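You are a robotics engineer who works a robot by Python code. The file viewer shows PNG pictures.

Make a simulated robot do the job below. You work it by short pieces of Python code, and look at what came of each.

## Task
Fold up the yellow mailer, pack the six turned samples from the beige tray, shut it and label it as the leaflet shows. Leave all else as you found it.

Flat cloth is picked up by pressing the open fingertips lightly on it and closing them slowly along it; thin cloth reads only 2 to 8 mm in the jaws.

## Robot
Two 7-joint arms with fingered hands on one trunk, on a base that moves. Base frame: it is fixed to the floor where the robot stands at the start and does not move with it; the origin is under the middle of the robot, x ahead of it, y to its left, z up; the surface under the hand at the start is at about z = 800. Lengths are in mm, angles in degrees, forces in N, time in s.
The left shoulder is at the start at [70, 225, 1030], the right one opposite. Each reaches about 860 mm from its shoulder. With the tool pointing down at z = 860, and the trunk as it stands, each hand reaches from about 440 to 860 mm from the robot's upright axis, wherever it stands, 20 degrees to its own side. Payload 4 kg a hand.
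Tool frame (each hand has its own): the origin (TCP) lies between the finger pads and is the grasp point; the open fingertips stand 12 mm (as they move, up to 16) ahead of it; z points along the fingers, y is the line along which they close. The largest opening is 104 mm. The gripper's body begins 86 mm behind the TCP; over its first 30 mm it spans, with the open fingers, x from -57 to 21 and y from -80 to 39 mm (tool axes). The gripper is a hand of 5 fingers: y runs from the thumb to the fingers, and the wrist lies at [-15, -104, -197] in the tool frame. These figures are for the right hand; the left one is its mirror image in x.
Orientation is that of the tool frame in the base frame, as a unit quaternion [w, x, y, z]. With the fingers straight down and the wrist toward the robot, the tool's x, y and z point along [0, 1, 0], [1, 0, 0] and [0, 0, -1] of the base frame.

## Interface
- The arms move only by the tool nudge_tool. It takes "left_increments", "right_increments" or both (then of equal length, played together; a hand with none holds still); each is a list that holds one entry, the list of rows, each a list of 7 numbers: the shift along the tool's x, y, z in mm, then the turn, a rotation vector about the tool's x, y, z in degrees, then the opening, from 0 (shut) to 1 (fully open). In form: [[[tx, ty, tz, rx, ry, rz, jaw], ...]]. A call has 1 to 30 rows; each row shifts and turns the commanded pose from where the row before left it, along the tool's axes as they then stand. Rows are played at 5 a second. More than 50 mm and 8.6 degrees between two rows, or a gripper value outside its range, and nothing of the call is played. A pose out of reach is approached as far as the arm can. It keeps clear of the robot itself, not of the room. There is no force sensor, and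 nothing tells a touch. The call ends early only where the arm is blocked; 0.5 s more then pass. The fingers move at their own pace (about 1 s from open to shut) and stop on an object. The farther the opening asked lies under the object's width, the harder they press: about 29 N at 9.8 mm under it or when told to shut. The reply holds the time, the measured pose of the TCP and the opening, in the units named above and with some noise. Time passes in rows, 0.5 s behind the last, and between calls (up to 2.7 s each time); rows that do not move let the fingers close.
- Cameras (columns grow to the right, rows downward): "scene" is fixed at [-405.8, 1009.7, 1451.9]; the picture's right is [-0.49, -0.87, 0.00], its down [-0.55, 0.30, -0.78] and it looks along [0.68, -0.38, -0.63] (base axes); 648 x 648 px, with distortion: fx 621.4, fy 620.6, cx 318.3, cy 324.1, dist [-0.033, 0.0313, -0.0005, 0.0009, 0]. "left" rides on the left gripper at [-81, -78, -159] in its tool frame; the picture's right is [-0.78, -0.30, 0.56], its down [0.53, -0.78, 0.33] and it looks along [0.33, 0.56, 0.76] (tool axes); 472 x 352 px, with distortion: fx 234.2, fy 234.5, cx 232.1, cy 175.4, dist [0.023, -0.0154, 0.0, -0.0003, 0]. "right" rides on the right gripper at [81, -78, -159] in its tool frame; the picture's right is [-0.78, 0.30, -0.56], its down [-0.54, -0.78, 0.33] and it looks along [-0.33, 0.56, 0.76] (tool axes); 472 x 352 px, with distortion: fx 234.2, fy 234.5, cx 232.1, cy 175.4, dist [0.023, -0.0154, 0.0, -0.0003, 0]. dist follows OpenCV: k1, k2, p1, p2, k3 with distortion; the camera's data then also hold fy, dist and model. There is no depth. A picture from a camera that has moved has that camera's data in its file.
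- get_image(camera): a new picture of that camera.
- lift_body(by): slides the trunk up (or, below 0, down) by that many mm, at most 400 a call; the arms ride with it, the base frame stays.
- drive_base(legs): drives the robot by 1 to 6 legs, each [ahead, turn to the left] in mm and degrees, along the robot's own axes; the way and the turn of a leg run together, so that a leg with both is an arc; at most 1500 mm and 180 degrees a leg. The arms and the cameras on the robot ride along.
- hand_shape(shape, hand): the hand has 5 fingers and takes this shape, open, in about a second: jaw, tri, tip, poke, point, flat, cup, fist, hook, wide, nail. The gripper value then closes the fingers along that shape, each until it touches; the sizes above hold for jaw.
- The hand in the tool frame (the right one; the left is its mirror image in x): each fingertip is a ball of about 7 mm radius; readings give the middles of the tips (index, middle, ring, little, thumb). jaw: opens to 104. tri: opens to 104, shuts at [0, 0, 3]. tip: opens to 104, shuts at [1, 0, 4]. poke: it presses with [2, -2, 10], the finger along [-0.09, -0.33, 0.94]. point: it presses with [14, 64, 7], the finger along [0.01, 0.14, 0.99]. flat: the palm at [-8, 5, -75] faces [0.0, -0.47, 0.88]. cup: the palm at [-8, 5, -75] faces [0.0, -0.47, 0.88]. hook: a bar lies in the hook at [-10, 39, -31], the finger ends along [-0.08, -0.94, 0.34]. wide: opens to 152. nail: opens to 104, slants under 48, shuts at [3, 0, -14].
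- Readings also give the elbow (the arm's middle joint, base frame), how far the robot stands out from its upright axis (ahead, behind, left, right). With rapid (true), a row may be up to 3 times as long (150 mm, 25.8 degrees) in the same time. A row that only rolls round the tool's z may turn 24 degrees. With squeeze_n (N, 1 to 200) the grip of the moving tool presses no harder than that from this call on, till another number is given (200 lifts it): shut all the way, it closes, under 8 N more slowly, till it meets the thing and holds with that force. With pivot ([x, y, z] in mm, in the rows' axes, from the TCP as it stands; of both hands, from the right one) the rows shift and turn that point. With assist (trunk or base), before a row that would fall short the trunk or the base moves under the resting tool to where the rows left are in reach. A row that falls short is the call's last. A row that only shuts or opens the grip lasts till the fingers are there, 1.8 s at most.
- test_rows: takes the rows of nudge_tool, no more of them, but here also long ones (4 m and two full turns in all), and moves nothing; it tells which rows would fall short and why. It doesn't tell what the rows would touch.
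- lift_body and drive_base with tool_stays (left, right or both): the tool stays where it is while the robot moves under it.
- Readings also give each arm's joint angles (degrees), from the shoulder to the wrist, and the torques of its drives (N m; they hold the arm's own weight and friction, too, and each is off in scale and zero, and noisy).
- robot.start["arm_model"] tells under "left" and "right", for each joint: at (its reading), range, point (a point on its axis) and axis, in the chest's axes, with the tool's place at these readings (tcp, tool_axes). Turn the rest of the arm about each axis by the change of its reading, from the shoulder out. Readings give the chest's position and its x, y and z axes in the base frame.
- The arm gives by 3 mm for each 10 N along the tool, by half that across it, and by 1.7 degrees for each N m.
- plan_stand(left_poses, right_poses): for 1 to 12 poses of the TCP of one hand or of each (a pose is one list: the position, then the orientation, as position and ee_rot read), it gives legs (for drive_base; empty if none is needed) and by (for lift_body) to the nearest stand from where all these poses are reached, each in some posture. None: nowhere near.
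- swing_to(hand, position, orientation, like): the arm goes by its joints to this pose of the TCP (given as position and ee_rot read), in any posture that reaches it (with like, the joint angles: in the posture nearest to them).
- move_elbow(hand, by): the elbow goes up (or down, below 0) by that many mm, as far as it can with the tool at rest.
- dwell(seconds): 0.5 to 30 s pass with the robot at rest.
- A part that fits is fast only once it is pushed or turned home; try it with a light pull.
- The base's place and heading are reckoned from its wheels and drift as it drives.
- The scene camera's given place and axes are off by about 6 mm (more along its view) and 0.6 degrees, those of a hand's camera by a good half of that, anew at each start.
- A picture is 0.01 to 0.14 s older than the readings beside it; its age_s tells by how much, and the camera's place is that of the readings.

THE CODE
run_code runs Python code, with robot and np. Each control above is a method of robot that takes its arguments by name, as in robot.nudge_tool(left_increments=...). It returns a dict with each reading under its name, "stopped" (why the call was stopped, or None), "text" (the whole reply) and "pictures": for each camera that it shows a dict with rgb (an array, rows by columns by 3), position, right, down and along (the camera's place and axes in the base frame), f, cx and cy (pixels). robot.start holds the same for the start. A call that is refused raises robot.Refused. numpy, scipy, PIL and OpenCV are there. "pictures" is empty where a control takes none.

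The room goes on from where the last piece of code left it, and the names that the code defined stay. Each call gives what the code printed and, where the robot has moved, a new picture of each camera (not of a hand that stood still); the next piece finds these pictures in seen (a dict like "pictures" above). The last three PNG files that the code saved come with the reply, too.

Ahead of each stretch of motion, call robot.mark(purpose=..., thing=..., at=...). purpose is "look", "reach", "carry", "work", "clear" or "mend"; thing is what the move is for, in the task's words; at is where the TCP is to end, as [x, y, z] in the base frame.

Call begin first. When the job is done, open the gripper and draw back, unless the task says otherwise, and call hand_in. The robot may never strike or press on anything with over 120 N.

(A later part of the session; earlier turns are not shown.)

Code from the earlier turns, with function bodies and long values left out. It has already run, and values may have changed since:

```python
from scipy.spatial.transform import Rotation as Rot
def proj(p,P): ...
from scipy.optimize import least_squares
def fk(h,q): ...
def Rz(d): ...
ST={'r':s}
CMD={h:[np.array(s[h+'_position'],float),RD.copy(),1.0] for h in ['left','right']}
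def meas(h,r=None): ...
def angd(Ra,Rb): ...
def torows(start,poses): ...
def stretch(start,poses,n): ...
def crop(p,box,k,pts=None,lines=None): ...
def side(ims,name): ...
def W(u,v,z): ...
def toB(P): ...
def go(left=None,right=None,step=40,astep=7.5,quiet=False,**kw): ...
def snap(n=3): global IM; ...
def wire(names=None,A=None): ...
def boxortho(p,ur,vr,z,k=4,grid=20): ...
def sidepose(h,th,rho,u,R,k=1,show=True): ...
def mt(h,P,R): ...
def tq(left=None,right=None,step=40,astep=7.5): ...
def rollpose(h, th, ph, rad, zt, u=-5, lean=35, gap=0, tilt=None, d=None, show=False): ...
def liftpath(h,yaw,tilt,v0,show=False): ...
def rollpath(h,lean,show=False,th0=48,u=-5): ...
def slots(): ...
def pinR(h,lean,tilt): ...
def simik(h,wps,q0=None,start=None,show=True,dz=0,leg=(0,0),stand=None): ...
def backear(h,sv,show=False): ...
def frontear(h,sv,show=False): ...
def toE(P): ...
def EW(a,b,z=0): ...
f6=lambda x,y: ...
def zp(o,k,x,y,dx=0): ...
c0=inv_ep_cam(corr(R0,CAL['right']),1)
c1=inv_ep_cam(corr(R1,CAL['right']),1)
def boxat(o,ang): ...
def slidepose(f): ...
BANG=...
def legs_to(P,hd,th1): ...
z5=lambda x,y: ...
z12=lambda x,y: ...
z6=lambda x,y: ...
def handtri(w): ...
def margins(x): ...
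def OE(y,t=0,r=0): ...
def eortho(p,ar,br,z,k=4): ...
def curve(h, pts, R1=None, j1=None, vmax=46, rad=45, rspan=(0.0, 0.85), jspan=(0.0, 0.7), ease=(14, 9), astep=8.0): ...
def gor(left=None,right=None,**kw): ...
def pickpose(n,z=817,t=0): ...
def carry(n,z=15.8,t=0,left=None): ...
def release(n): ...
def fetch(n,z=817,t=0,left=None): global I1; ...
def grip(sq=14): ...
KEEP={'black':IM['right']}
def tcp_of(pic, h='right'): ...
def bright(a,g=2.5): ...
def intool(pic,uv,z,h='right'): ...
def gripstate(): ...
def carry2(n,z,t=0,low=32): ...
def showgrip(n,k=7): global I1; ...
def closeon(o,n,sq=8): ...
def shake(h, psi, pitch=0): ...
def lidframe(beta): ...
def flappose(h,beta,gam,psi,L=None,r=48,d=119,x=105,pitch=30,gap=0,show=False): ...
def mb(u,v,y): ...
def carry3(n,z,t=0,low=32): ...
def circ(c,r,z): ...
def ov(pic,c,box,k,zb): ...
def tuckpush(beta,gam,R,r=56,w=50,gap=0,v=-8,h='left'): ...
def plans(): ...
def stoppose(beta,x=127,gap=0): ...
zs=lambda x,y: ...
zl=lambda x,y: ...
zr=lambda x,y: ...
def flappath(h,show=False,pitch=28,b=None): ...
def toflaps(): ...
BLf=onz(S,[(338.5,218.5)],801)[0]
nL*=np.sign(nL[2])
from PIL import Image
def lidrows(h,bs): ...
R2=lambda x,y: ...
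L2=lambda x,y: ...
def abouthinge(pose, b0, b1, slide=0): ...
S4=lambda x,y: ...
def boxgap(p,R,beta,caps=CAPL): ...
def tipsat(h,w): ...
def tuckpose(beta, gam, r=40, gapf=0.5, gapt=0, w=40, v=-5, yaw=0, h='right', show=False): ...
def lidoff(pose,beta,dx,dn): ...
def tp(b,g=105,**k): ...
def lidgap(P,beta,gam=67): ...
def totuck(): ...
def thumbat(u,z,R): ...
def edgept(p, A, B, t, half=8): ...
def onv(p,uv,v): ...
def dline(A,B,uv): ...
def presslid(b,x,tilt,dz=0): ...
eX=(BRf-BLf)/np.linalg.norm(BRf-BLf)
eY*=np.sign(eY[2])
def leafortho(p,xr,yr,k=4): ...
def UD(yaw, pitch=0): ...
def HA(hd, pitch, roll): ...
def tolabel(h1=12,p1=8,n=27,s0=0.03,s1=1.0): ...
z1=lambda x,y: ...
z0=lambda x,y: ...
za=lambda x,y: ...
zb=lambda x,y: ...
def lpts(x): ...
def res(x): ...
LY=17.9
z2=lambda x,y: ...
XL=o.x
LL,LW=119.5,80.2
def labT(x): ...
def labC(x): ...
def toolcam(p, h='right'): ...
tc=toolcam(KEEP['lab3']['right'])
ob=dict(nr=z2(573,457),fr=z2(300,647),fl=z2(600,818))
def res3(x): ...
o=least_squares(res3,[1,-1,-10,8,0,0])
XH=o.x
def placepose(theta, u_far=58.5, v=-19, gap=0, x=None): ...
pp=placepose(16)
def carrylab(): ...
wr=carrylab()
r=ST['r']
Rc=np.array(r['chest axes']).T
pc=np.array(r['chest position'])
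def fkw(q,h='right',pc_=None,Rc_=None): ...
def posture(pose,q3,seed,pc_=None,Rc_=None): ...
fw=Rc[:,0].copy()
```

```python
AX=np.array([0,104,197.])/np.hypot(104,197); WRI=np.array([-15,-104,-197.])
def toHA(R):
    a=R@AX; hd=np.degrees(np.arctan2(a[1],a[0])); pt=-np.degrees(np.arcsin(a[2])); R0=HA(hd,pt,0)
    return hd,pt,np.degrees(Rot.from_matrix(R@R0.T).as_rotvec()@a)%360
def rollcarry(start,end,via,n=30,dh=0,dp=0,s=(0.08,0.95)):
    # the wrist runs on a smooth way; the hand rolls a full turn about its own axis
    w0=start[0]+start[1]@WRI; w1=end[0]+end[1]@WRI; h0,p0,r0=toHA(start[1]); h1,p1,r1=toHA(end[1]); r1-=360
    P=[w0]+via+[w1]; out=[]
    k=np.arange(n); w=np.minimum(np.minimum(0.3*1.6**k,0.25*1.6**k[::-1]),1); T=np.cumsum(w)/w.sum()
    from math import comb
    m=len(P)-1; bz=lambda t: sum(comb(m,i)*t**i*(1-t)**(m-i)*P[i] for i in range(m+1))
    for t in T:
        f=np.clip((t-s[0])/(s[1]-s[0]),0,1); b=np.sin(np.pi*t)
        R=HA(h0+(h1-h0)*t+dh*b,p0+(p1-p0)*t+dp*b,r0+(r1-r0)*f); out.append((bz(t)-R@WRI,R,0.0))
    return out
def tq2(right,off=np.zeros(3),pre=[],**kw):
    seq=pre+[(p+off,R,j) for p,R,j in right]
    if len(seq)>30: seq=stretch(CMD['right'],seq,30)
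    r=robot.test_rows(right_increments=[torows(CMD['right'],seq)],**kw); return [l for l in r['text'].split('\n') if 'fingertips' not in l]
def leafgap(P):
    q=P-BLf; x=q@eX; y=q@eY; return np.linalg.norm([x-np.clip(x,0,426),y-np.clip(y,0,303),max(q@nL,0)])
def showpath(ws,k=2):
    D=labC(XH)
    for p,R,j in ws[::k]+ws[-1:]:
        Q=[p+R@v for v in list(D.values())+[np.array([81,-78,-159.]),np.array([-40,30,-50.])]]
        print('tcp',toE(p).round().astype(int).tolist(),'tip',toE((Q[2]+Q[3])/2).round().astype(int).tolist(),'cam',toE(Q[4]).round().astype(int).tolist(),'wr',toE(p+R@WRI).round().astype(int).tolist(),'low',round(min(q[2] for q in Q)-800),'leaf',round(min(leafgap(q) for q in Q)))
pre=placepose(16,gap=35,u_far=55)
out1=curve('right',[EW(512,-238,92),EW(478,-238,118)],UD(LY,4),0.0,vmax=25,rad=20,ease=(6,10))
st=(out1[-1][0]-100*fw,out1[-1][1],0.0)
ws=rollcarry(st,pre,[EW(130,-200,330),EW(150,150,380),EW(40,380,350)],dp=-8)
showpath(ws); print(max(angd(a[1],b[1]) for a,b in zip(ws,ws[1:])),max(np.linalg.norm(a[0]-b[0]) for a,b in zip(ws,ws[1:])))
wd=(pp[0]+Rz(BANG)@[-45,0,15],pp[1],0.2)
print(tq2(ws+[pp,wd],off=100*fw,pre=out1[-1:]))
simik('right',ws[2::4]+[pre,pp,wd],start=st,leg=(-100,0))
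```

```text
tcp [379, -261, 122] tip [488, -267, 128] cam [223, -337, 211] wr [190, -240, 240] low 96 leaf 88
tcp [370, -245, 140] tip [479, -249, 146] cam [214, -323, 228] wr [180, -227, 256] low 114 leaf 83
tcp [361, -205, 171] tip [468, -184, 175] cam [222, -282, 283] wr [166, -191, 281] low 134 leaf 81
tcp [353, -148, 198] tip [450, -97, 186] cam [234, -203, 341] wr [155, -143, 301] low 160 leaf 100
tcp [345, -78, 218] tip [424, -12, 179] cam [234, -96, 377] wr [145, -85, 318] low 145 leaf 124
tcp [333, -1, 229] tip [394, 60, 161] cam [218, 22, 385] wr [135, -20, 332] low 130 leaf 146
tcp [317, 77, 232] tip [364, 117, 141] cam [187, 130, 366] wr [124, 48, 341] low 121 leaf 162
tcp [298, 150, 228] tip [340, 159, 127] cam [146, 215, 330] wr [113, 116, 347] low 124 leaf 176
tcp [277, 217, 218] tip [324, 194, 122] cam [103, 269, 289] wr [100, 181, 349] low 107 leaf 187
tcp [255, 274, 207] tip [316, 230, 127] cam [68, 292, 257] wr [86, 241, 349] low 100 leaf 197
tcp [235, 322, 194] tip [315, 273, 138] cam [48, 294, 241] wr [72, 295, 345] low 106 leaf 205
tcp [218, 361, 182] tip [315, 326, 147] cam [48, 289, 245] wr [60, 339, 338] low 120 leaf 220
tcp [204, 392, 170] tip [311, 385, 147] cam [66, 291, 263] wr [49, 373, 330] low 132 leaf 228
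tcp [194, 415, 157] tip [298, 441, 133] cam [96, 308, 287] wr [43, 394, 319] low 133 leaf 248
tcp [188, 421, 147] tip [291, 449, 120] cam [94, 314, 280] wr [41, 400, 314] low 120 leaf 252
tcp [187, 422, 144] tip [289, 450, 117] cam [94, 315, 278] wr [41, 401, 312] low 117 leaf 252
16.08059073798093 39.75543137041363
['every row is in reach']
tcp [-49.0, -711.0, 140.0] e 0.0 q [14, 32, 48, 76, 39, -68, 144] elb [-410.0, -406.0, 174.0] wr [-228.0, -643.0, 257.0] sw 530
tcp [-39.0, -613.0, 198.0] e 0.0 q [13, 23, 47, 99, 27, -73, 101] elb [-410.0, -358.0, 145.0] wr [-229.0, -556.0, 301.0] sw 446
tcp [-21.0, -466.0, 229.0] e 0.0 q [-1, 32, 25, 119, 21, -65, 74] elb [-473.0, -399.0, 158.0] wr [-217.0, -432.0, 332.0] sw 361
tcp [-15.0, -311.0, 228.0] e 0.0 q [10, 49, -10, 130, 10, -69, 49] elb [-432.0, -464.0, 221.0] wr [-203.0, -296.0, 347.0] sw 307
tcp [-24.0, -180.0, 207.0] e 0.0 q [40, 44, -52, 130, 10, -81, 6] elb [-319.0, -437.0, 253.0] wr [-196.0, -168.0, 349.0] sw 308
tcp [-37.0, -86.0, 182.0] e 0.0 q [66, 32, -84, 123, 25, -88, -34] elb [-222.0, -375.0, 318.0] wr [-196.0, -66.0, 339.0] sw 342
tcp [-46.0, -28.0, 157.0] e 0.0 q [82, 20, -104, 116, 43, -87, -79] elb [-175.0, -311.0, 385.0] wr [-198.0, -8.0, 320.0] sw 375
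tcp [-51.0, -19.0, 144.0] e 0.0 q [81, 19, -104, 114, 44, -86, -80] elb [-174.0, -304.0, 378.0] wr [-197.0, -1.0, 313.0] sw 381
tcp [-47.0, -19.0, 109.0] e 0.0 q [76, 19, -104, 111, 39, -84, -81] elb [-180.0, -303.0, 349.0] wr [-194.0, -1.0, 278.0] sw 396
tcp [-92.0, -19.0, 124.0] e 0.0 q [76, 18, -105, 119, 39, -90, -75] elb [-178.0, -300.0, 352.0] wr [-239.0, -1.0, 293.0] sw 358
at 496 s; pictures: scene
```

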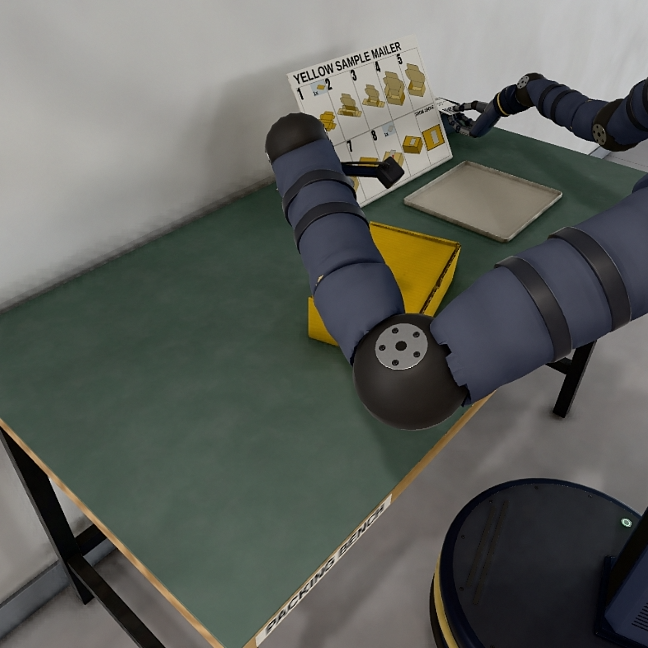

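```python
st0=out1[-1]
ws0=rollcarry(st0,pre,[EW(170,-230,320),EW(250,170,430),EW(50,370,370)],dp=-8,s=(0.1,0.95))
showpath(ws0,3)
print(tq2(ws0+[pp,wd],pre=out1[-1:]))
simik('right',ws0[2::4]+[pre,pp,wd],start=st0)
```

```text
tcp [473, -238, 122] tip [582, -243, 128] cam [317, -314, 211] wr [284, -216, 239] low 96 leaf 53
tcp [444, -218, 153] tip [553, -221, 160] cam [289, -297, 240] wr [253, -201, 268] low 126 leaf 32
tcp [424, -148, 202] tip [523, -103, 194] cam [301, -211, 338] wr [227, -142, 306] low 162 leaf 40
tcp [405, -43, 237] tip [479, 23, 189] cam [295, -49, 397] wr [206, -55, 337] low 155 leaf 82
tcp [378, 74, 251] tip [427, 119, 164] cam [251, 124, 390] wr [185, 46, 360] low 141 leaf 119
tcp [341, 184, 247] tip [383, 181, 146] cam [180, 247, 337] wr [159, 148, 371] low 142 leaf 147
tcp [296, 274, 229] tip [355, 231, 148] cam [109, 296, 281] wr [126, 241, 371] low 121 leaf 172
tcp [251, 342, 206] tip [339, 296, 159] cam [70, 293, 258] wr [91, 317, 359] low 129 leaf 198
tcp [214, 390, 180] tip [321, 382, 156] cam [76, 289, 273] wr [60, 371, 340] low 141 leaf 223
tcp [191, 418, 153] tip [294, 446, 127] cam [96, 311, 284] wr [43, 397, 318] low 127 leaf 250
tcp [187, 422, 144] tip [289, 450, 117] cam [94, 315, 278] wr [41, 401, 312] low 117 leaf 252
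['every row is in reach']
tcp [37.0, -719.0, 139.0] e 0.0 q [12, 33, 49, 76, 41, -68, 143] elb [-321.0, -411.0, 174.0] wr [-141.0, -651.0, 256.0] sw 530
tcp [29.0, -632.0, 202.0] e 0.0 q [8, 25, 51, 100, 32, -76, 107] elb [-333.0, -371.0, 146.0] wr [-160.0, -574.0, 306.0] sw 442
tcp [41.0, -486.0, 244.0] e 0.0 q [-7, 33, 34, 123, 28, -67, 78] elb [-403.0, -407.0, 164.0] wr [-155.0, -451.0, 346.0] sw 341
tcp [39.0, -326.0, 250.0] e 0.0 q [-2, 54, 2, 139, 15, -70, 55] elb [-373.0, -485.0, 241.0] wr [-150.0, -311.0, 368.0] sw 264
tcp [15.0, -191.0, 229.0] e 0.1 q [39, 50, -51, 143, 11, -89, 12] elb [-239.0, -460.0, 266.0] wr [-157.0, -179.0, 371.0] sw 242
tcp [-18.0, -93.0, 197.0] e 0.0 q [72, 32, -93, 138, 26, -98, -19] elb [-112.0, -377.0, 345.0] wr [-177.0, -73.0, 354.0] sw 267
tcp [-44.0, -31.0, 161.0] e 0.0 q [91, 12, -115, 131, 46, -91, -56] elb [-61.0, -270.0, 430.0] wr [-195.0, -11.0, 324.0] sw 303
tcp [-51.0, -19.0, 144.0] e 0.0 q [88, 11, -115, 129, 46, -91, -57] elb [-61.0, -261.0, 415.0] wr [-197.0, -1.0, 313.0] sw 312
tcp [-47.0, -19.0, 109.0] e 0.0 q [82, 12, -116, 126, 40, -91, -59] elb [-66.0, -267.0, 376.0] wr [-194.0, -1.0, 278.0] sw 329
tcp [-92.0, -19.0, 124.0] e 0.0 q [83, 7, -117, 132, 42, -97, -51] elb [-62.0, -241.0, 382.0] wr [-239.0, -1.0, 293.0] sw 297
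at 496 s; pictures: scene
```

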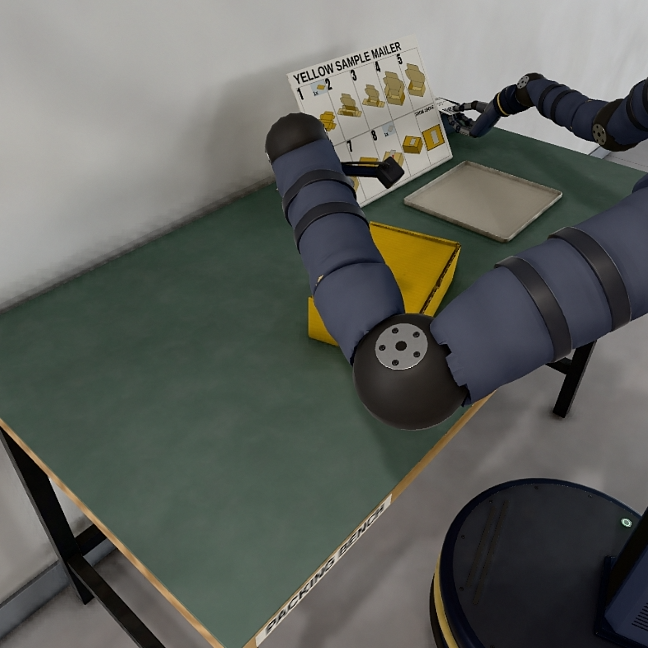

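```python
out1=curve('right',[EW(516,-239,90),EW(440,-242,125)],UD(LY,8),0.0,vmax=28,rad=25,ease=(5,14))
print(tq(right=out1,step=49.5,astep=8.5))
robot.mark(purpose='carry',thing='label to the lid of the mailer',at=pp[0].round(1).tolist())
gor(right=out1)
snap(6); KEEP['lab4']=dict(IM); print(np.array(ST['r']['right_fingertips']))
p,R=meas('right'); D=labC(XH); LH=[p+R@D[k] for k in ['nl','nr','fr','fl','nl']]; Dd=lpts(XL)
side([bright(crop(IM['right'],(80,100,320,300),5,lines=[LH,[Dd['br'],Dd['bl']]]),1.5)],'h.png')
side([crop(IM['scene'],(410,60,530,160),8)],'s.png')
```

```text
(7, ['every row is in reach'])
right box [  18.8 -726.9  124.9] err [-0.7 -0.4 -0.1] [ 0.1  0.3 -0.1] w 0.0 q [1, 42, 42, 75, 49, -64, 153] tq [5.84, 15.33, 5.54, 5.89, 0.55, 0.71, -0.26]
[[  6.8   2.6   4.4]
 [-13.3   0.6   3.3]
 [-26.9  -0.1  -0.7]
 [-43.2   1.4 -12. ]
 [ -0.1  -5.6   2.2]]
at 498 s; pictures: scene, right, h.png, s.png
```

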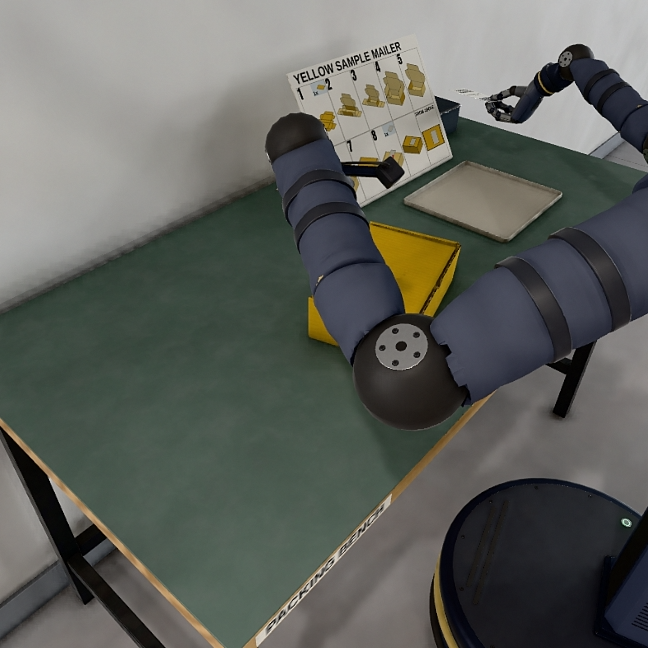

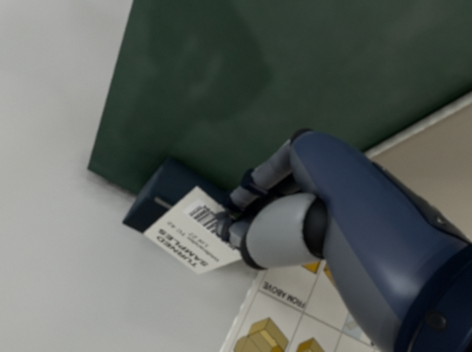

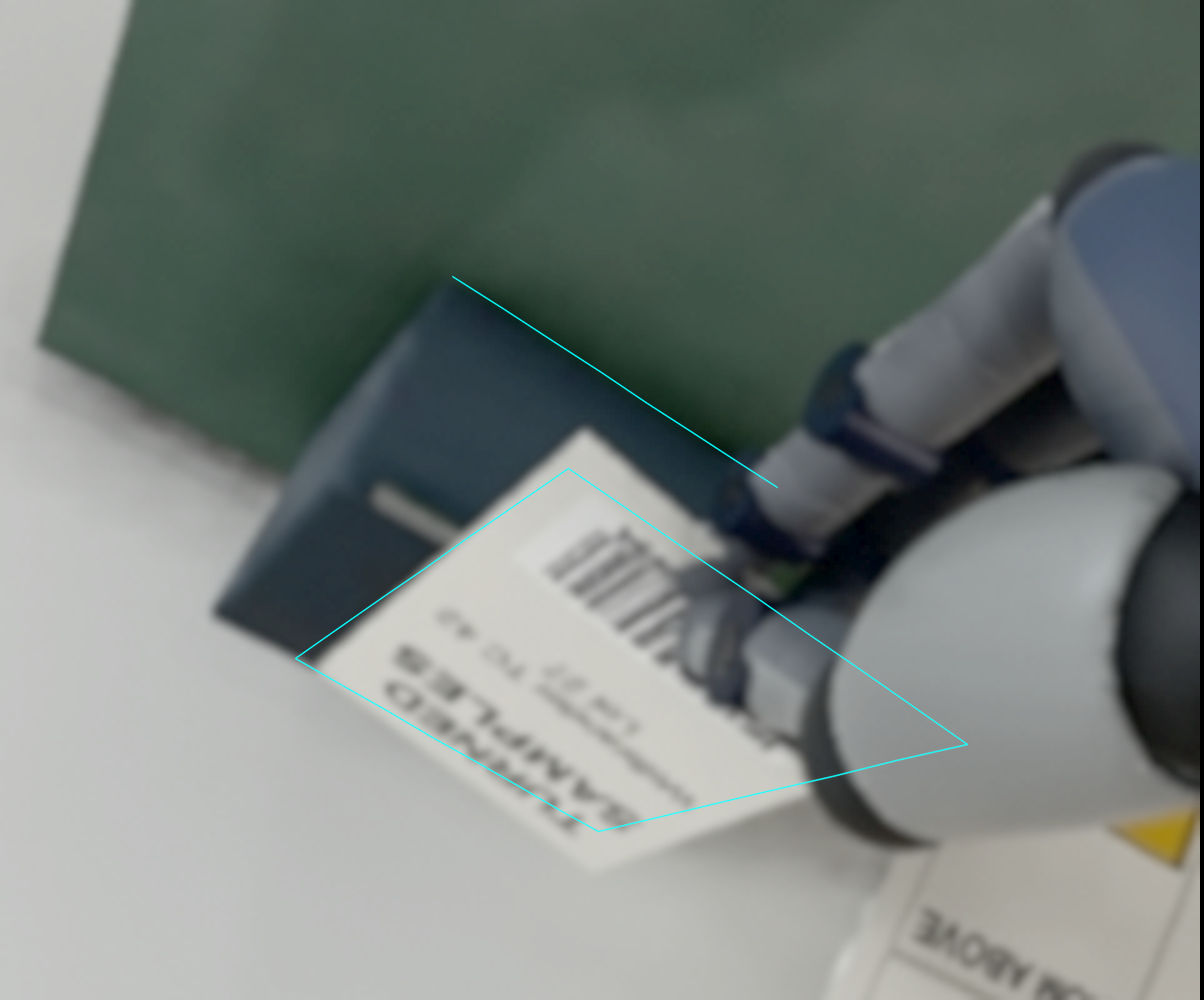

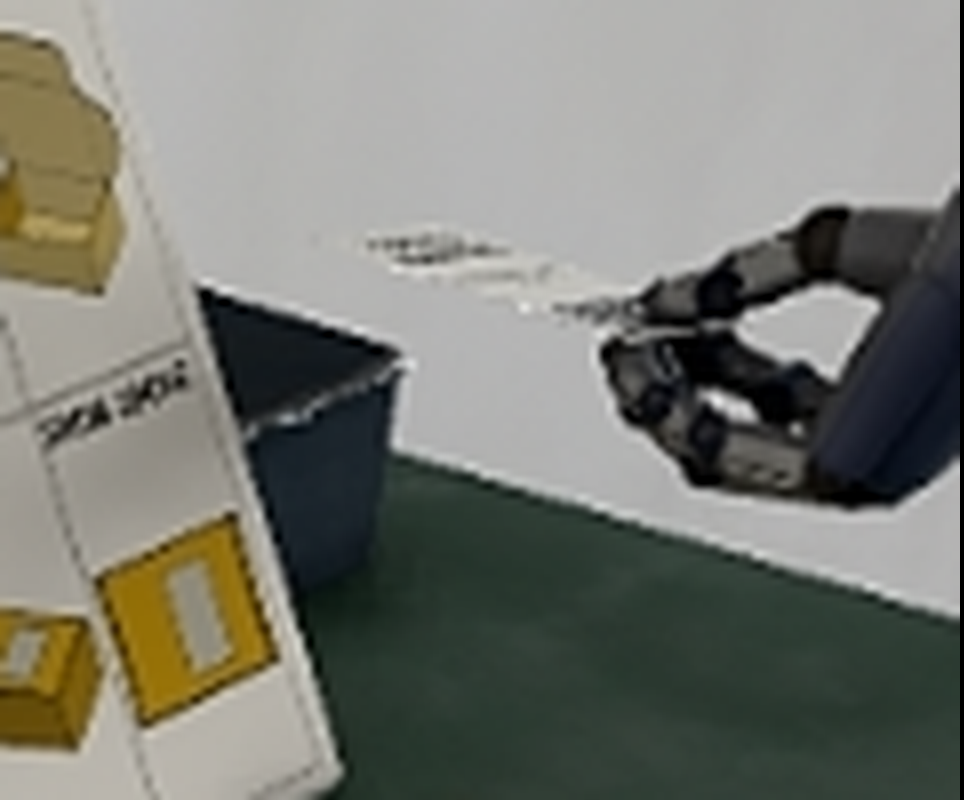

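```python
def fitlabel(pic,ob,edges,x0,extra=None,show=True):
    tc=toolcam(pic); T=np.array(ST['r']['right_fingertips'])
    def rs(x):
        D=labC(x); r=[]
        for k,uv in ob.items(): r+=list(proj(tc,D[k])[0]-uv)
        for A_,B_,uv in edges:
            a,b=proj(tc,[D[A_],D[B_]]); d=(b-a)/np.linalg.norm(b-a); e=uv-a; r.append(d[0]*e[1]-d[1]*e[0])
        o,R=labT(x); r.append((((T[0]*0.65+T[1]*0.35)+T[4])/2-o)@R[:,1]*0.7)
        for c,k,uv in extra or []: r+=list(proj(toolcam(c),D[k])[0]-uv)
        return np.array(r)
    o=least_squares(rs,x0); oo,R=labT(o.x)
    if show: print(o.x.round(1),o.fun.round(1)); print('tips in the label frame',((T-oo)@R).round(1).tolist())
    return o.x
XH=fitlabel(IM['right'],dict(nr=z2(585,424),fr=z2(315,667),fl=z2(592,874)),[('nr','nl',z2(705,520)),('fl','nl',z2(800,797))],XH)
print(ST['r']['text'])
side([bright(crop(IM['right'],(170,170,290,270),10),2.0)],'h.png')
```

```text
[  0.2   2.2 -10.2   9.1  -2.2   9.5] [-0.1 -0.3 -1.3 -0.6  1.1 -0.1 -0.4 -1.1 -1.3]
tips in the label frame [[7.1, 1.5, 14.3], [-13.1, 2.8, 13.8], [-26.8, 3.8, 10.1], [-43.0, 6.2, -1.1], [-1.2, -5.6, 13.5]]
clock: 497.5
left_position: [236.3, 628.4, 980.6]
left_ee_rot: [0.032, 0.923, 0.383, 0.015]
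left_gripper_width: 0.0
left_shape: jaw
left_fingertips: [[-6.2, -2.6, 2.3], [9.9, 2.3, 4.3], [27.3, 4.0, -0.3], [42.8, 5.4, -12.8], [0.4, 10.1, -4.0]]
left_joint angles: [56.3, 43.5, -55.3, 101.7, 89.8, -68.7, -33.4]
left_joint torques: [13.92, 3.53, 8.38, 3.33, 0.48, 1.01, 0.07]
left_elbow: [-137.5, 770.7, 1105.4]
right_position: [695.4, -77.6, 924.9]
right_ee_rot: [-0.528, 0.611, -0.446, 0.385]
right_gripper_width: 0.0
right_shape: jaw
right_fingertips: [[6.8, 2.6, 4.4], [-13.3, 0.6, 3.3], [-26.9, -0.1, -0.7], [-43.2, 1.4, -12.0], [-0.1, -5.6, 2.2]]
right_joint angles: [1.3, 41.6, 41.5, 75.1, 48.9, -64.0, 153.3]
right_joint torques: [5.84, 15.33, 5.54, 5.89, 0.55, 0.71, -0.26]
right_elbow: [219.9, -70.3, 996.9]
right joints allow a turn about the tool's z of: [90.0, -100.0]
trunk travel left (down, up): [-729.0, 211.0]
robot x, y, heading: [-112.9, 248.8, 35.0]
stands out: [571.0, 270.0, 520.0, 750.0]
chest position: [-117.5, 249.2, 1232.9]
chest axes: [[0.8184, 0.5747, 0.0], [-0.5747, 0.8184, 0.0001], [0.0, -0.0001, 1.0]]
at 498 s; pictures: h.png
```

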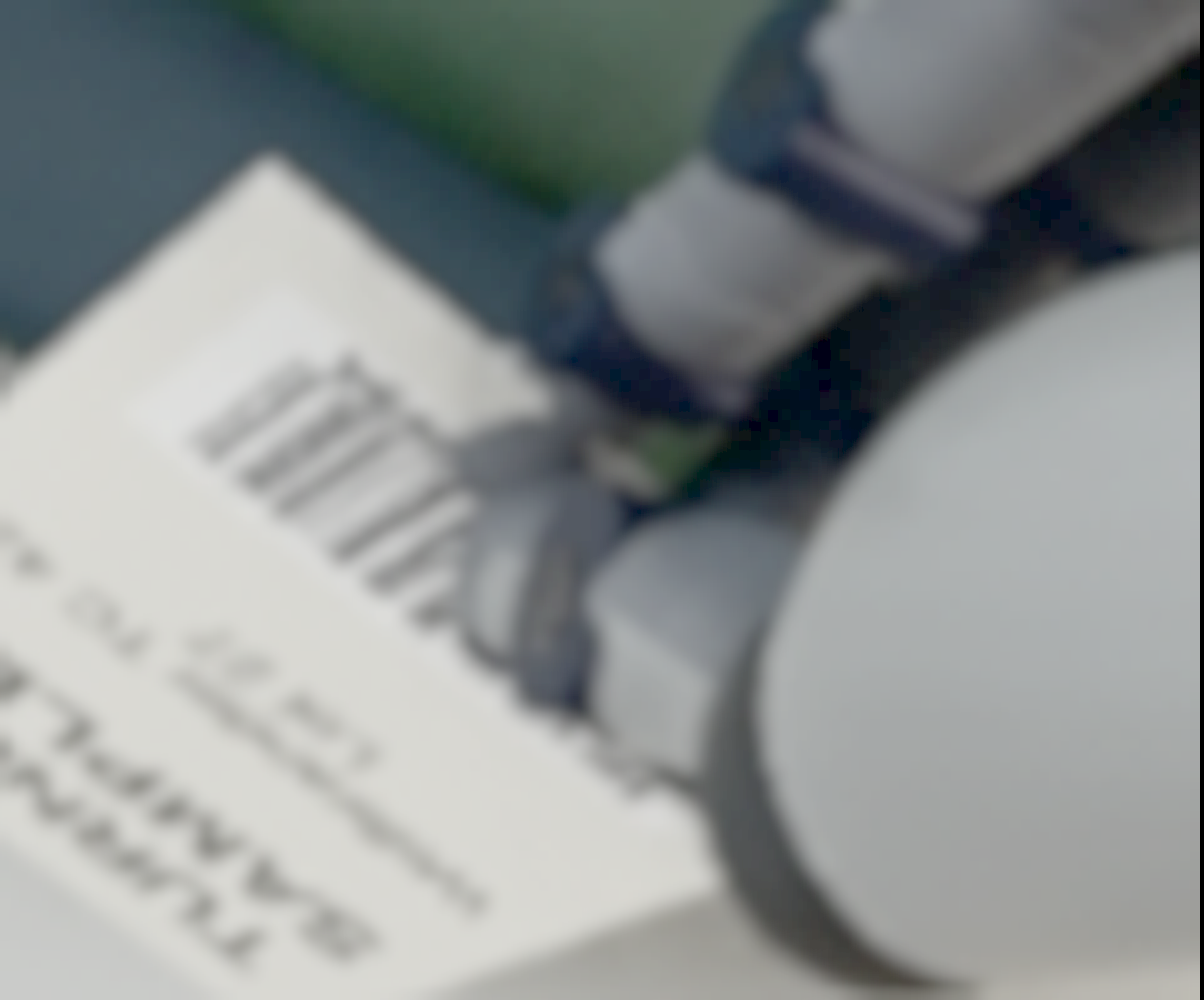

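```python
p,R,j=CMD['right']
go(right=[(p,R,0.0)],squeeze_n=6)
snap(6); KEEP['lab5']=dict(IM); print(np.array(ST['r']['right_fingertips']), ST['r']['clock'])
p,R=meas('right'); D=labC(XH); LH=[p+R@D[k] for k in ['nl','nr','fr','fl','nl']]
side([bright(crop(IM['right'],(80,100,320,300),5,lines=[LH]),1.5)],'h.png')
```

```text
right box [  19.3 -726.9  124.5] err [-0.2 -0.3 -0.5] [ 0.1  0.3 -0.1] w 0.0 q [1, 42, 41, 75, 49, -64, 153] tq [5.57, 15.57, 5.65, 6.02, 0.46, 0.63, -0.21]
[[  5.9   3.9   3.9]
 [-11.5   1.8   3.6]
 [-27.9   2.4  -0.5]
 [-43.2   1.4 -12. ]
 [ -0.2  -6.9   2.1]] 498.2
at 498 s; pictures: scene, h.png
```

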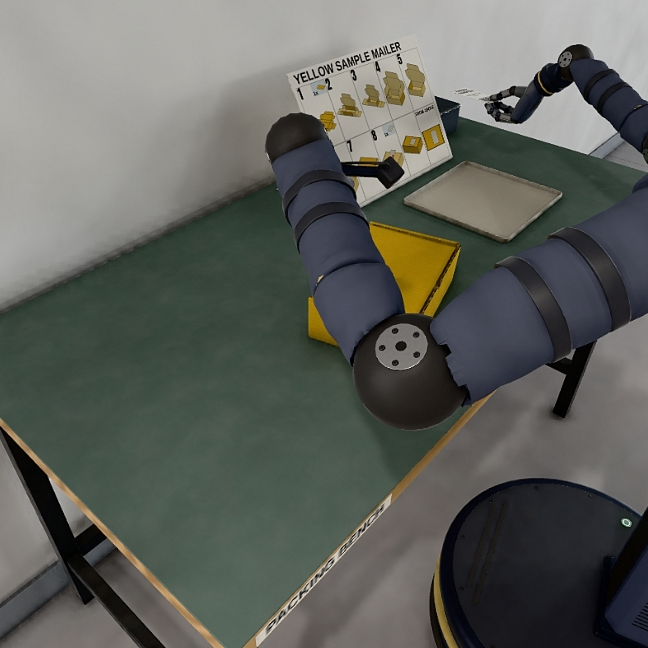

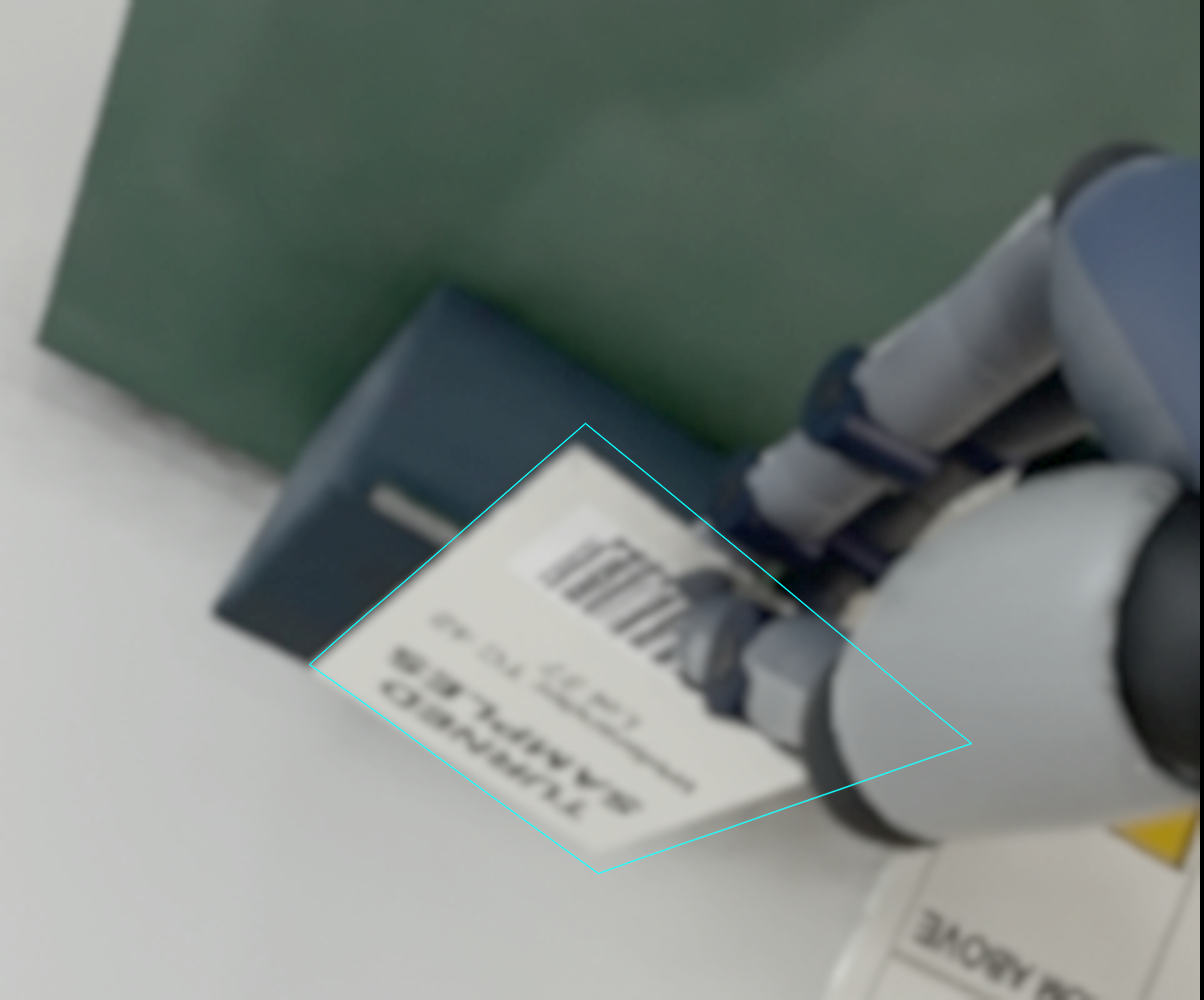

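```python
XH=fitlabel(IM['right'],dict(nr=z2(577,440),fr=z2(311,667),fl=z2(597,858)),[('nr','nl',z2(690,528)),('fl','nl',z2(806,779))],XH)
pp=placepose(16); pre=placepose(16,gap=35,u_far=55); wd=(pp[0]+Rz(BANG)@[-45,0,15],pp[1],0.2)
st0=tuple(CMD['right'])
ws0=rollcarry(st0,pre,[EW(150,-190,330),EW(320,170,430),EW(50,360,370)],dp=-4,s=(0.06,0.95))
showpath(ws0,2); print(max(angd(a[1],b[1]) for a,b in zip(ws0,ws0[1:])),max(np.linalg.norm(a[0]-b[0]) for a,b in zip(ws0,ws0[1:])))
print(tq2(ws0)); print(tq2(ws0+[pp,wd]))
simik('right',ws0[2::3]+[pp,wd])
pl,Rl=meas('left'); print(toB(pl+Rl@[-81,-78,-159]))
```

```text
[-0.1  1.9 -8.4  8.1 -1.4  6.2] [-0.5  0.  -1.1 -0.3  0.8 -0.6  0.2 -1.6 -1.5]
tips in the label frame [[6.5, 3.0, 11.8], [-11.0, 2.8, 12.0], [-27.4, 4.6, 8.0], [-42.9, 3.7, -3.1], [-0.8, -7.2, 11.6]]
tcp [435, -240, 128] tip [546, -243, 128] cam [286, -316, 228] wr [255, -219, 259] low 106 leaf 54
tcp [419, -227, 142] tip [530, -229, 141] cam [271, -304, 242] wr [240, -207, 273] low 119 leaf 42
tcp [409, -189, 170] tip [515, -157, 161] cam [287, -261, 304] wr [225, -174, 296] low 137 leaf 38
tcp [405, -134, 195] tip [495, -77, 166] cam [303, -178, 356] wr [218, -127, 318] low 141 leaf 46
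tcp [401, -67, 214] tip [469, -2, 157] cam [309, -71, 386] wr [214, -71, 337] low 127 leaf 67
tcp [393, 5, 226] tip [440, 60, 143] cam [295, 42, 391] wr [209, -8, 353] low 116 leaf 89
tcp [378, 78, 231] tip [411, 107, 129] cam [262, 144, 373] wr [201, 57, 365] low 115 leaf 113
tcp [357, 147, 229] tip [386, 142, 122] cam [216, 220, 341] wr [188, 123, 373] low 120 leaf 136
tcp [330, 209, 222] tip [367, 173, 124] cam [164, 266, 306] wr [170, 186, 375] low 107 leaf 151
tcp [300, 263, 213] tip [354, 207, 134] cam [118, 284, 279] wr [146, 244, 374] low 106 leaf 165
tcp [268, 309, 201] tip [345, 252, 145] cam [86, 285, 267] wr [119, 296, 367] low 115 leaf 180
tcp [237, 347, 189] tip [335, 308, 152] cam [73, 282, 270] wr [91, 340, 358] low 127 leaf 204
tcp [212, 381, 175] tip [319, 373, 149] cam [80, 289, 285] wr [67, 376, 345] low 136 leaf 219
tcp [195, 409, 161] tip [298, 436, 132] cam [101, 314, 303] wr [50, 403, 331] low 132 leaf 245
tcp [188, 420, 151] tip [290, 448, 120] cam [97, 325, 294] wr [46, 414, 323] low 120 leaf 251
tcp [186, 422, 148] tip [289, 450, 117] cam [97, 327, 292] wr [45, 416, 321] low 117 leaf 252
15.82459288242354 37.472172377395594
['every row is in reach']
['every row is in reach']
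tcp [4.0, -707.0, 142.0] e 0.0 q [8, 32, 53, 83, 38, -77, 146] elb [-336.0, -405.0, 166.0] wr [-165.0, -640.0, 273.0] sw 504
tcp [7.0, -642.0, 183.0] e 0.0 q [6, 27, 52, 100, 31, -80, 109] elb [-344.0, -381.0, 149.0] wr [-169.0, -582.0, 307.0] sw 444
tcp [27.0, -548.0, 214.0] e 0.0 q [-5, 34, 39, 114, 31, -73, 88] elb [-397.0, -412.0, 166.0] wr [-154.0, -502.0, 337.0] sw 381
tcp [42.0, -438.0, 230.0] e 0.0 q [-10, 47, 22, 127, 26, -70, 70] elb [-406.0, -464.0, 215.0] wr [-137.0, -408.0, 360.0] sw 323
tcp [42.0, -329.0, 229.0] e 0.0 q [9, 66, -12, 135, 21, -72, 55] elb [-348.0, -516.0, 298.0] wr [-129.0, -309.0, 373.0] sw 281
tcp [24.0, -232.0, 218.0] e 0.0 q [40, 57, -48, 139, 20, -85, 20] elb [-255.0, -485.0, 293.0] wr [-133.0, -212.0, 375.0] sw 261
tcp [-3.0, -150.0, 201.0] e 0.0 q [66, 44, -81, 139, 27, -94, -5] elb [-158.0, -432.0, 332.0] wr [-150.0, -124.0, 368.0] sw 264
tcp [-30.0, -85.0, 182.0] e 0.0 q [87, 26, -106, 135, 42, -93, -25] elb [-83.0, -343.0, 412.0] wr [-172.0, -52.0, 352.0] sw 283
tcp [-47.0, -34.0, 161.0] e 0.0 q [94, 10, -115, 129, 54, -90, -57] elb [-60.0, -259.0, 449.0] wr [-188.0, -2.0, 331.0] sw 311
tcp [-51.0, -19.0, 148.0] e 0.0 q [92, 8, -115, 127, 54, -89, -58] elb [-58.0, -246.0, 436.0] wr [-189.0, 12.0, 322.0] sw 323
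tcp [-48.0, -19.0, 113.0] e 0.0 q [86, 9, -117, 124, 48, -90, -60] elb [-61.0, -250.0, 398.0] wr [-186.0, 12.0, 287.0] sw 338
tcp [-93.0, -19.0, 128.0] e 0.0 q [87, 4, -117, 130, 51, -94, -50] elb [-58.0, -223.0, 409.0] wr [-231.0, 12.0, 302.0] sw 307
[-45.2446885  188.35781402 333.34074482]
at 498 s; pictures: scene
```

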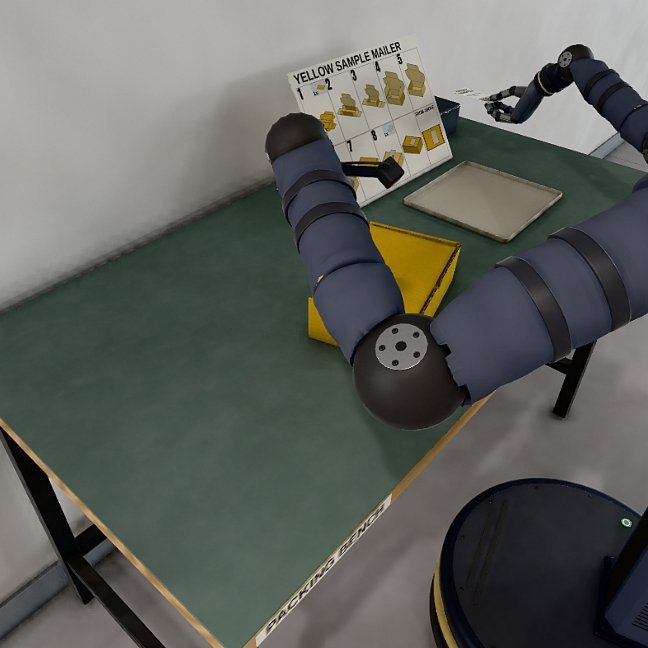

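```python
ws0=rollcarry(st0,pre,[EW(125,-205,335),EW(325,175,430),EW(50,360,372)],dp=-4,s=(0.06,0.95))
D=labC(XH); print(min(leafgap(p+R@v) for p,R,j in ws0 for v in D.values()), tq2(ws0,rapid=True))
assert 'every row is in reach' in tq2(ws0,rapid=True)[0]
robot.mark(purpose='carry',thing='label to the lid of the mailer',at=pp[0].round(1).tolist())
go(right=ws0,step=100,astep=20,rapid=True)
snap(6); KEEP['lab6']=dict(IM); print(np.array(ST['r']['right_fingertips']), ST['r']['clock'])
p,R=meas('right'); LH=[p+R@D[k] for k in ['nl','nr','fr','fl','nl']]
side([crop(IM['right'],(0,0,472,352),3,lines=[LH]+wire(['lid','front']))],'h.png')
side([crop(IM['left'],(0,0,472,352),3,lines=[LH]+wire(['lid','front']))],'l.png')
```

```text
33.35209184375805 ['every row is in reach']
right box [-49.9 -19.8 147.8] err [ 1.5 -0.7 -0.3] [-0.1  0.  -0.1] w 0.0 q [79, 13, -105, 126, 48, -101, -67] tq [11.91, 0.11, 7.61, 1.54, -0.3, -0.3, -0.24]
[[  5.4   3.    4. ]
 [-10.5   2.8   3.7]
 [-27.6   3.    0.1]
 [-43.2   1.4 -12. ]
 [ -0.6  -7.9   2.9]] 505.2
at 505 s; pictures: scene, right, h.png, l.png
```

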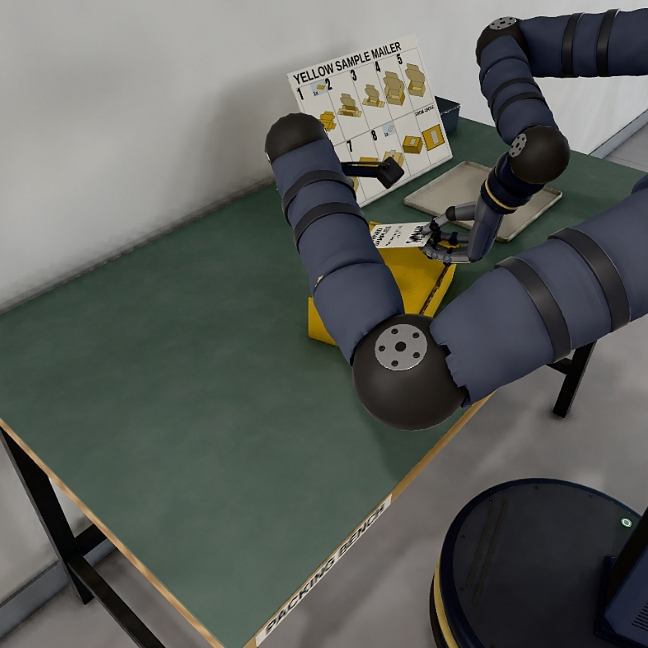

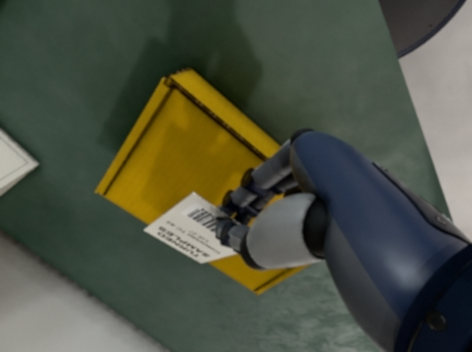

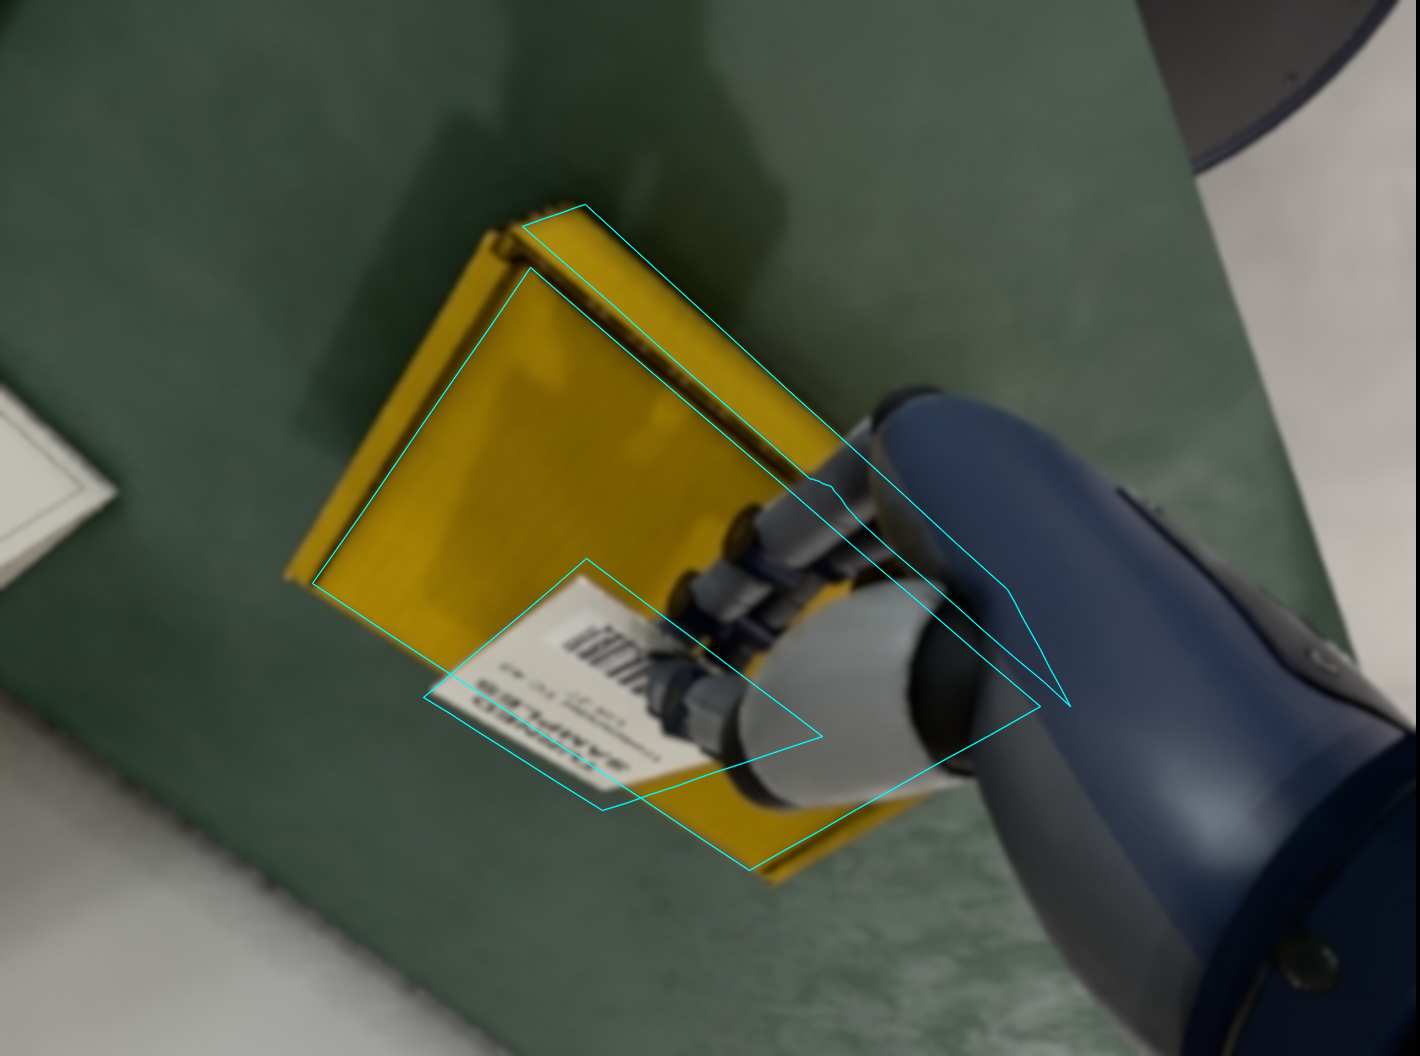

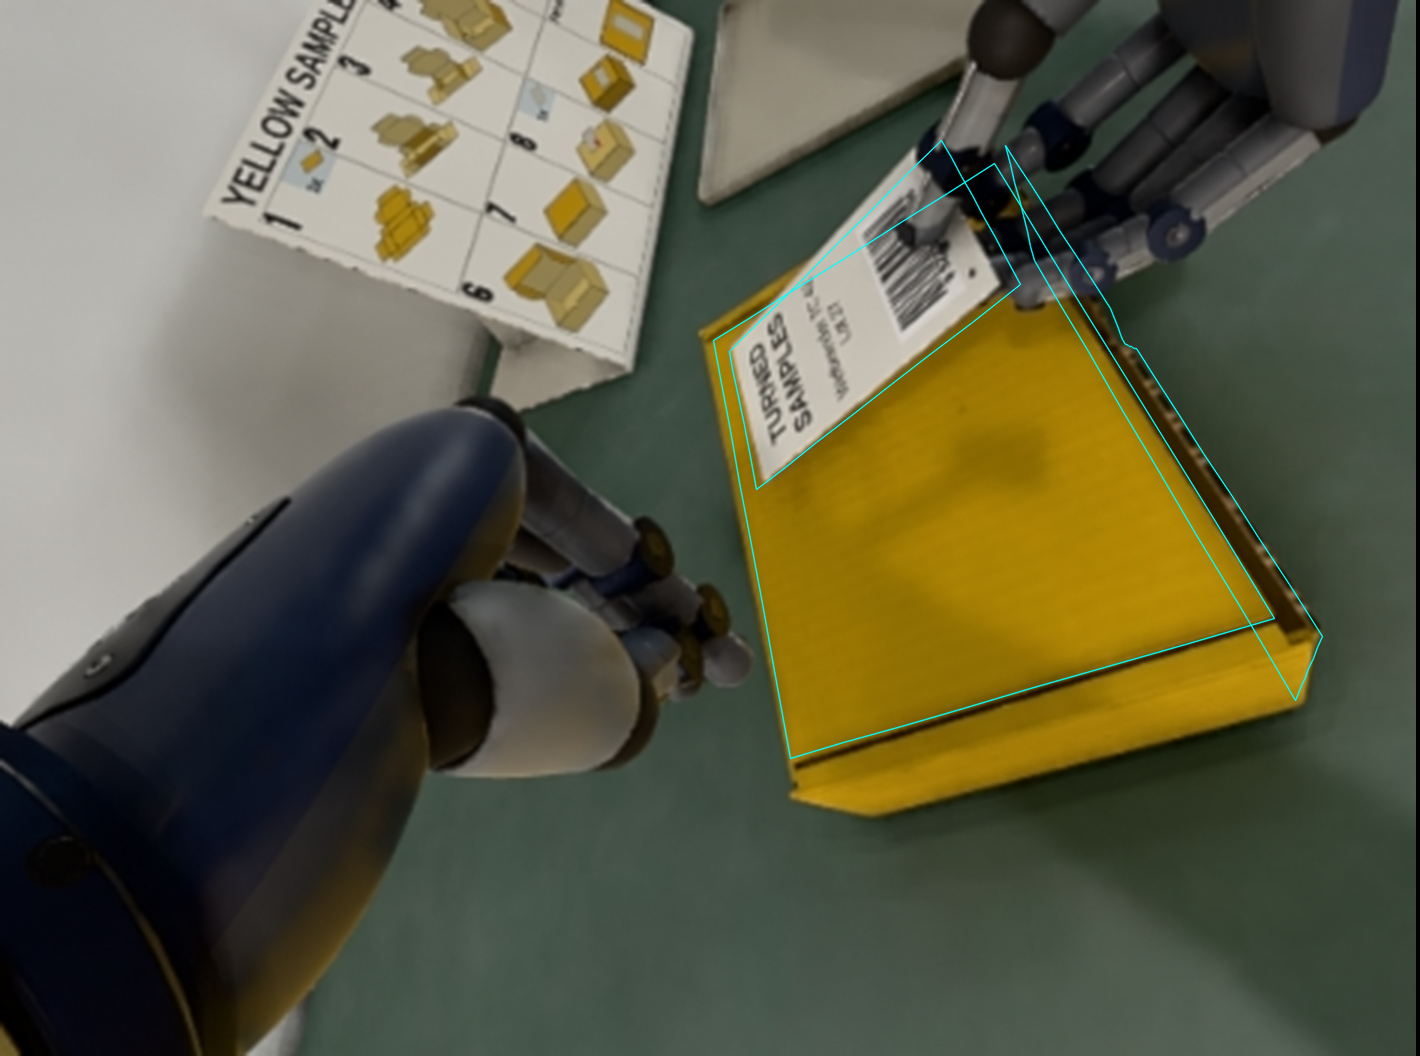

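```python
from scipy.ndimage import map_coordinates
# leaflet: edges of the box and of the label in the FROM ABOVE figure
for nm,pic in [('leaf2',KEEP['leaf2']),('c0',c0),('c1',c1),('leaf1',KEEP['leaf1'])]:
    k=8; a=leafortho(pic,(325,425),(28,100),k).astype(float)
    yel=(a[...,0]-a[...,2])>60; ys,xs=np.nonzero(yel); x0,x1,y0,y1=np.percentile(xs,.3),np.percentile(xs,99.7),np.percentile(ys,.3),np.percentile(ys,99.7)
    bl=a[...,2]; yc=int((y0+y1)/2); pr=bl[yc-60:yc+60].mean(0); g=np.gradient(pr)
    xi=np.arange(len(pr)); xm=int(x0+0.57*(x1-x0))
    def pk(g,lo,hi,s):
        lo=int(max(lo,0)); seg=np.clip(s*g[lo:int(hi)],0,None); seg=np.where(seg>0.5*seg.max(),seg,0); return lo+(seg*np.arange(len(seg))).sum()/seg.sum()
    X=[pk(g,x0-50,x0+40,-1),pk(g,x0+60,xm,1),pk(g,xm,x1-60,-1),pk(g,x1-40,x1+50,1)]
    pr=bl[:,xm-40:xm+40].mean(1); g=np.gradient(pr); Y=[pk(g,y0-50,y0+20,-1),pk(g,y0+20,yc,1),pk(g,yc,y1-20,-1),pk(g,y1-20,y1+50,1)]
    s=262/(X[3]-X[0]); print(nm,'box',round((X[3]-X[0])*s),round((Y[3]-Y[0])*s),'label',round((X[2]-X[1])*s,1),round((Y[2]-Y[1])*s,1),'right of the middle',round(((X[1]+X[2])-(X[0]+X[3]))/2*s,1),'toward the front',round(((Y[1]+Y[2])-(Y[0]+Y[3]))/2*s,1))
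Image.fromarray(leafortho(KEEP['leaf2'],(160,430),(0,145),6.5)).save('l.png')
side([bright(crop(IM['right'],(85,55,325,305),4),1.3),bright(crop(IM['left'],(220,35,450,285),4),1.2)],'h.png')
```

```text
leaf2 box 262 173 label 79.7 116.5 right of the middle 20.3 toward the front -0.4
c0 box 262 171 label 80.1 116.1 right of the middle 20.4 toward the front -0.2
c1 box 262 174 label 81.5 113.8 right of the middle 19.9 toward the front 0.1
leaf1 box 262 175 label 81.2 115.8 right of the middle 20.2 toward the front 0.1
at 505 s; pictures: l.png, h.png
```

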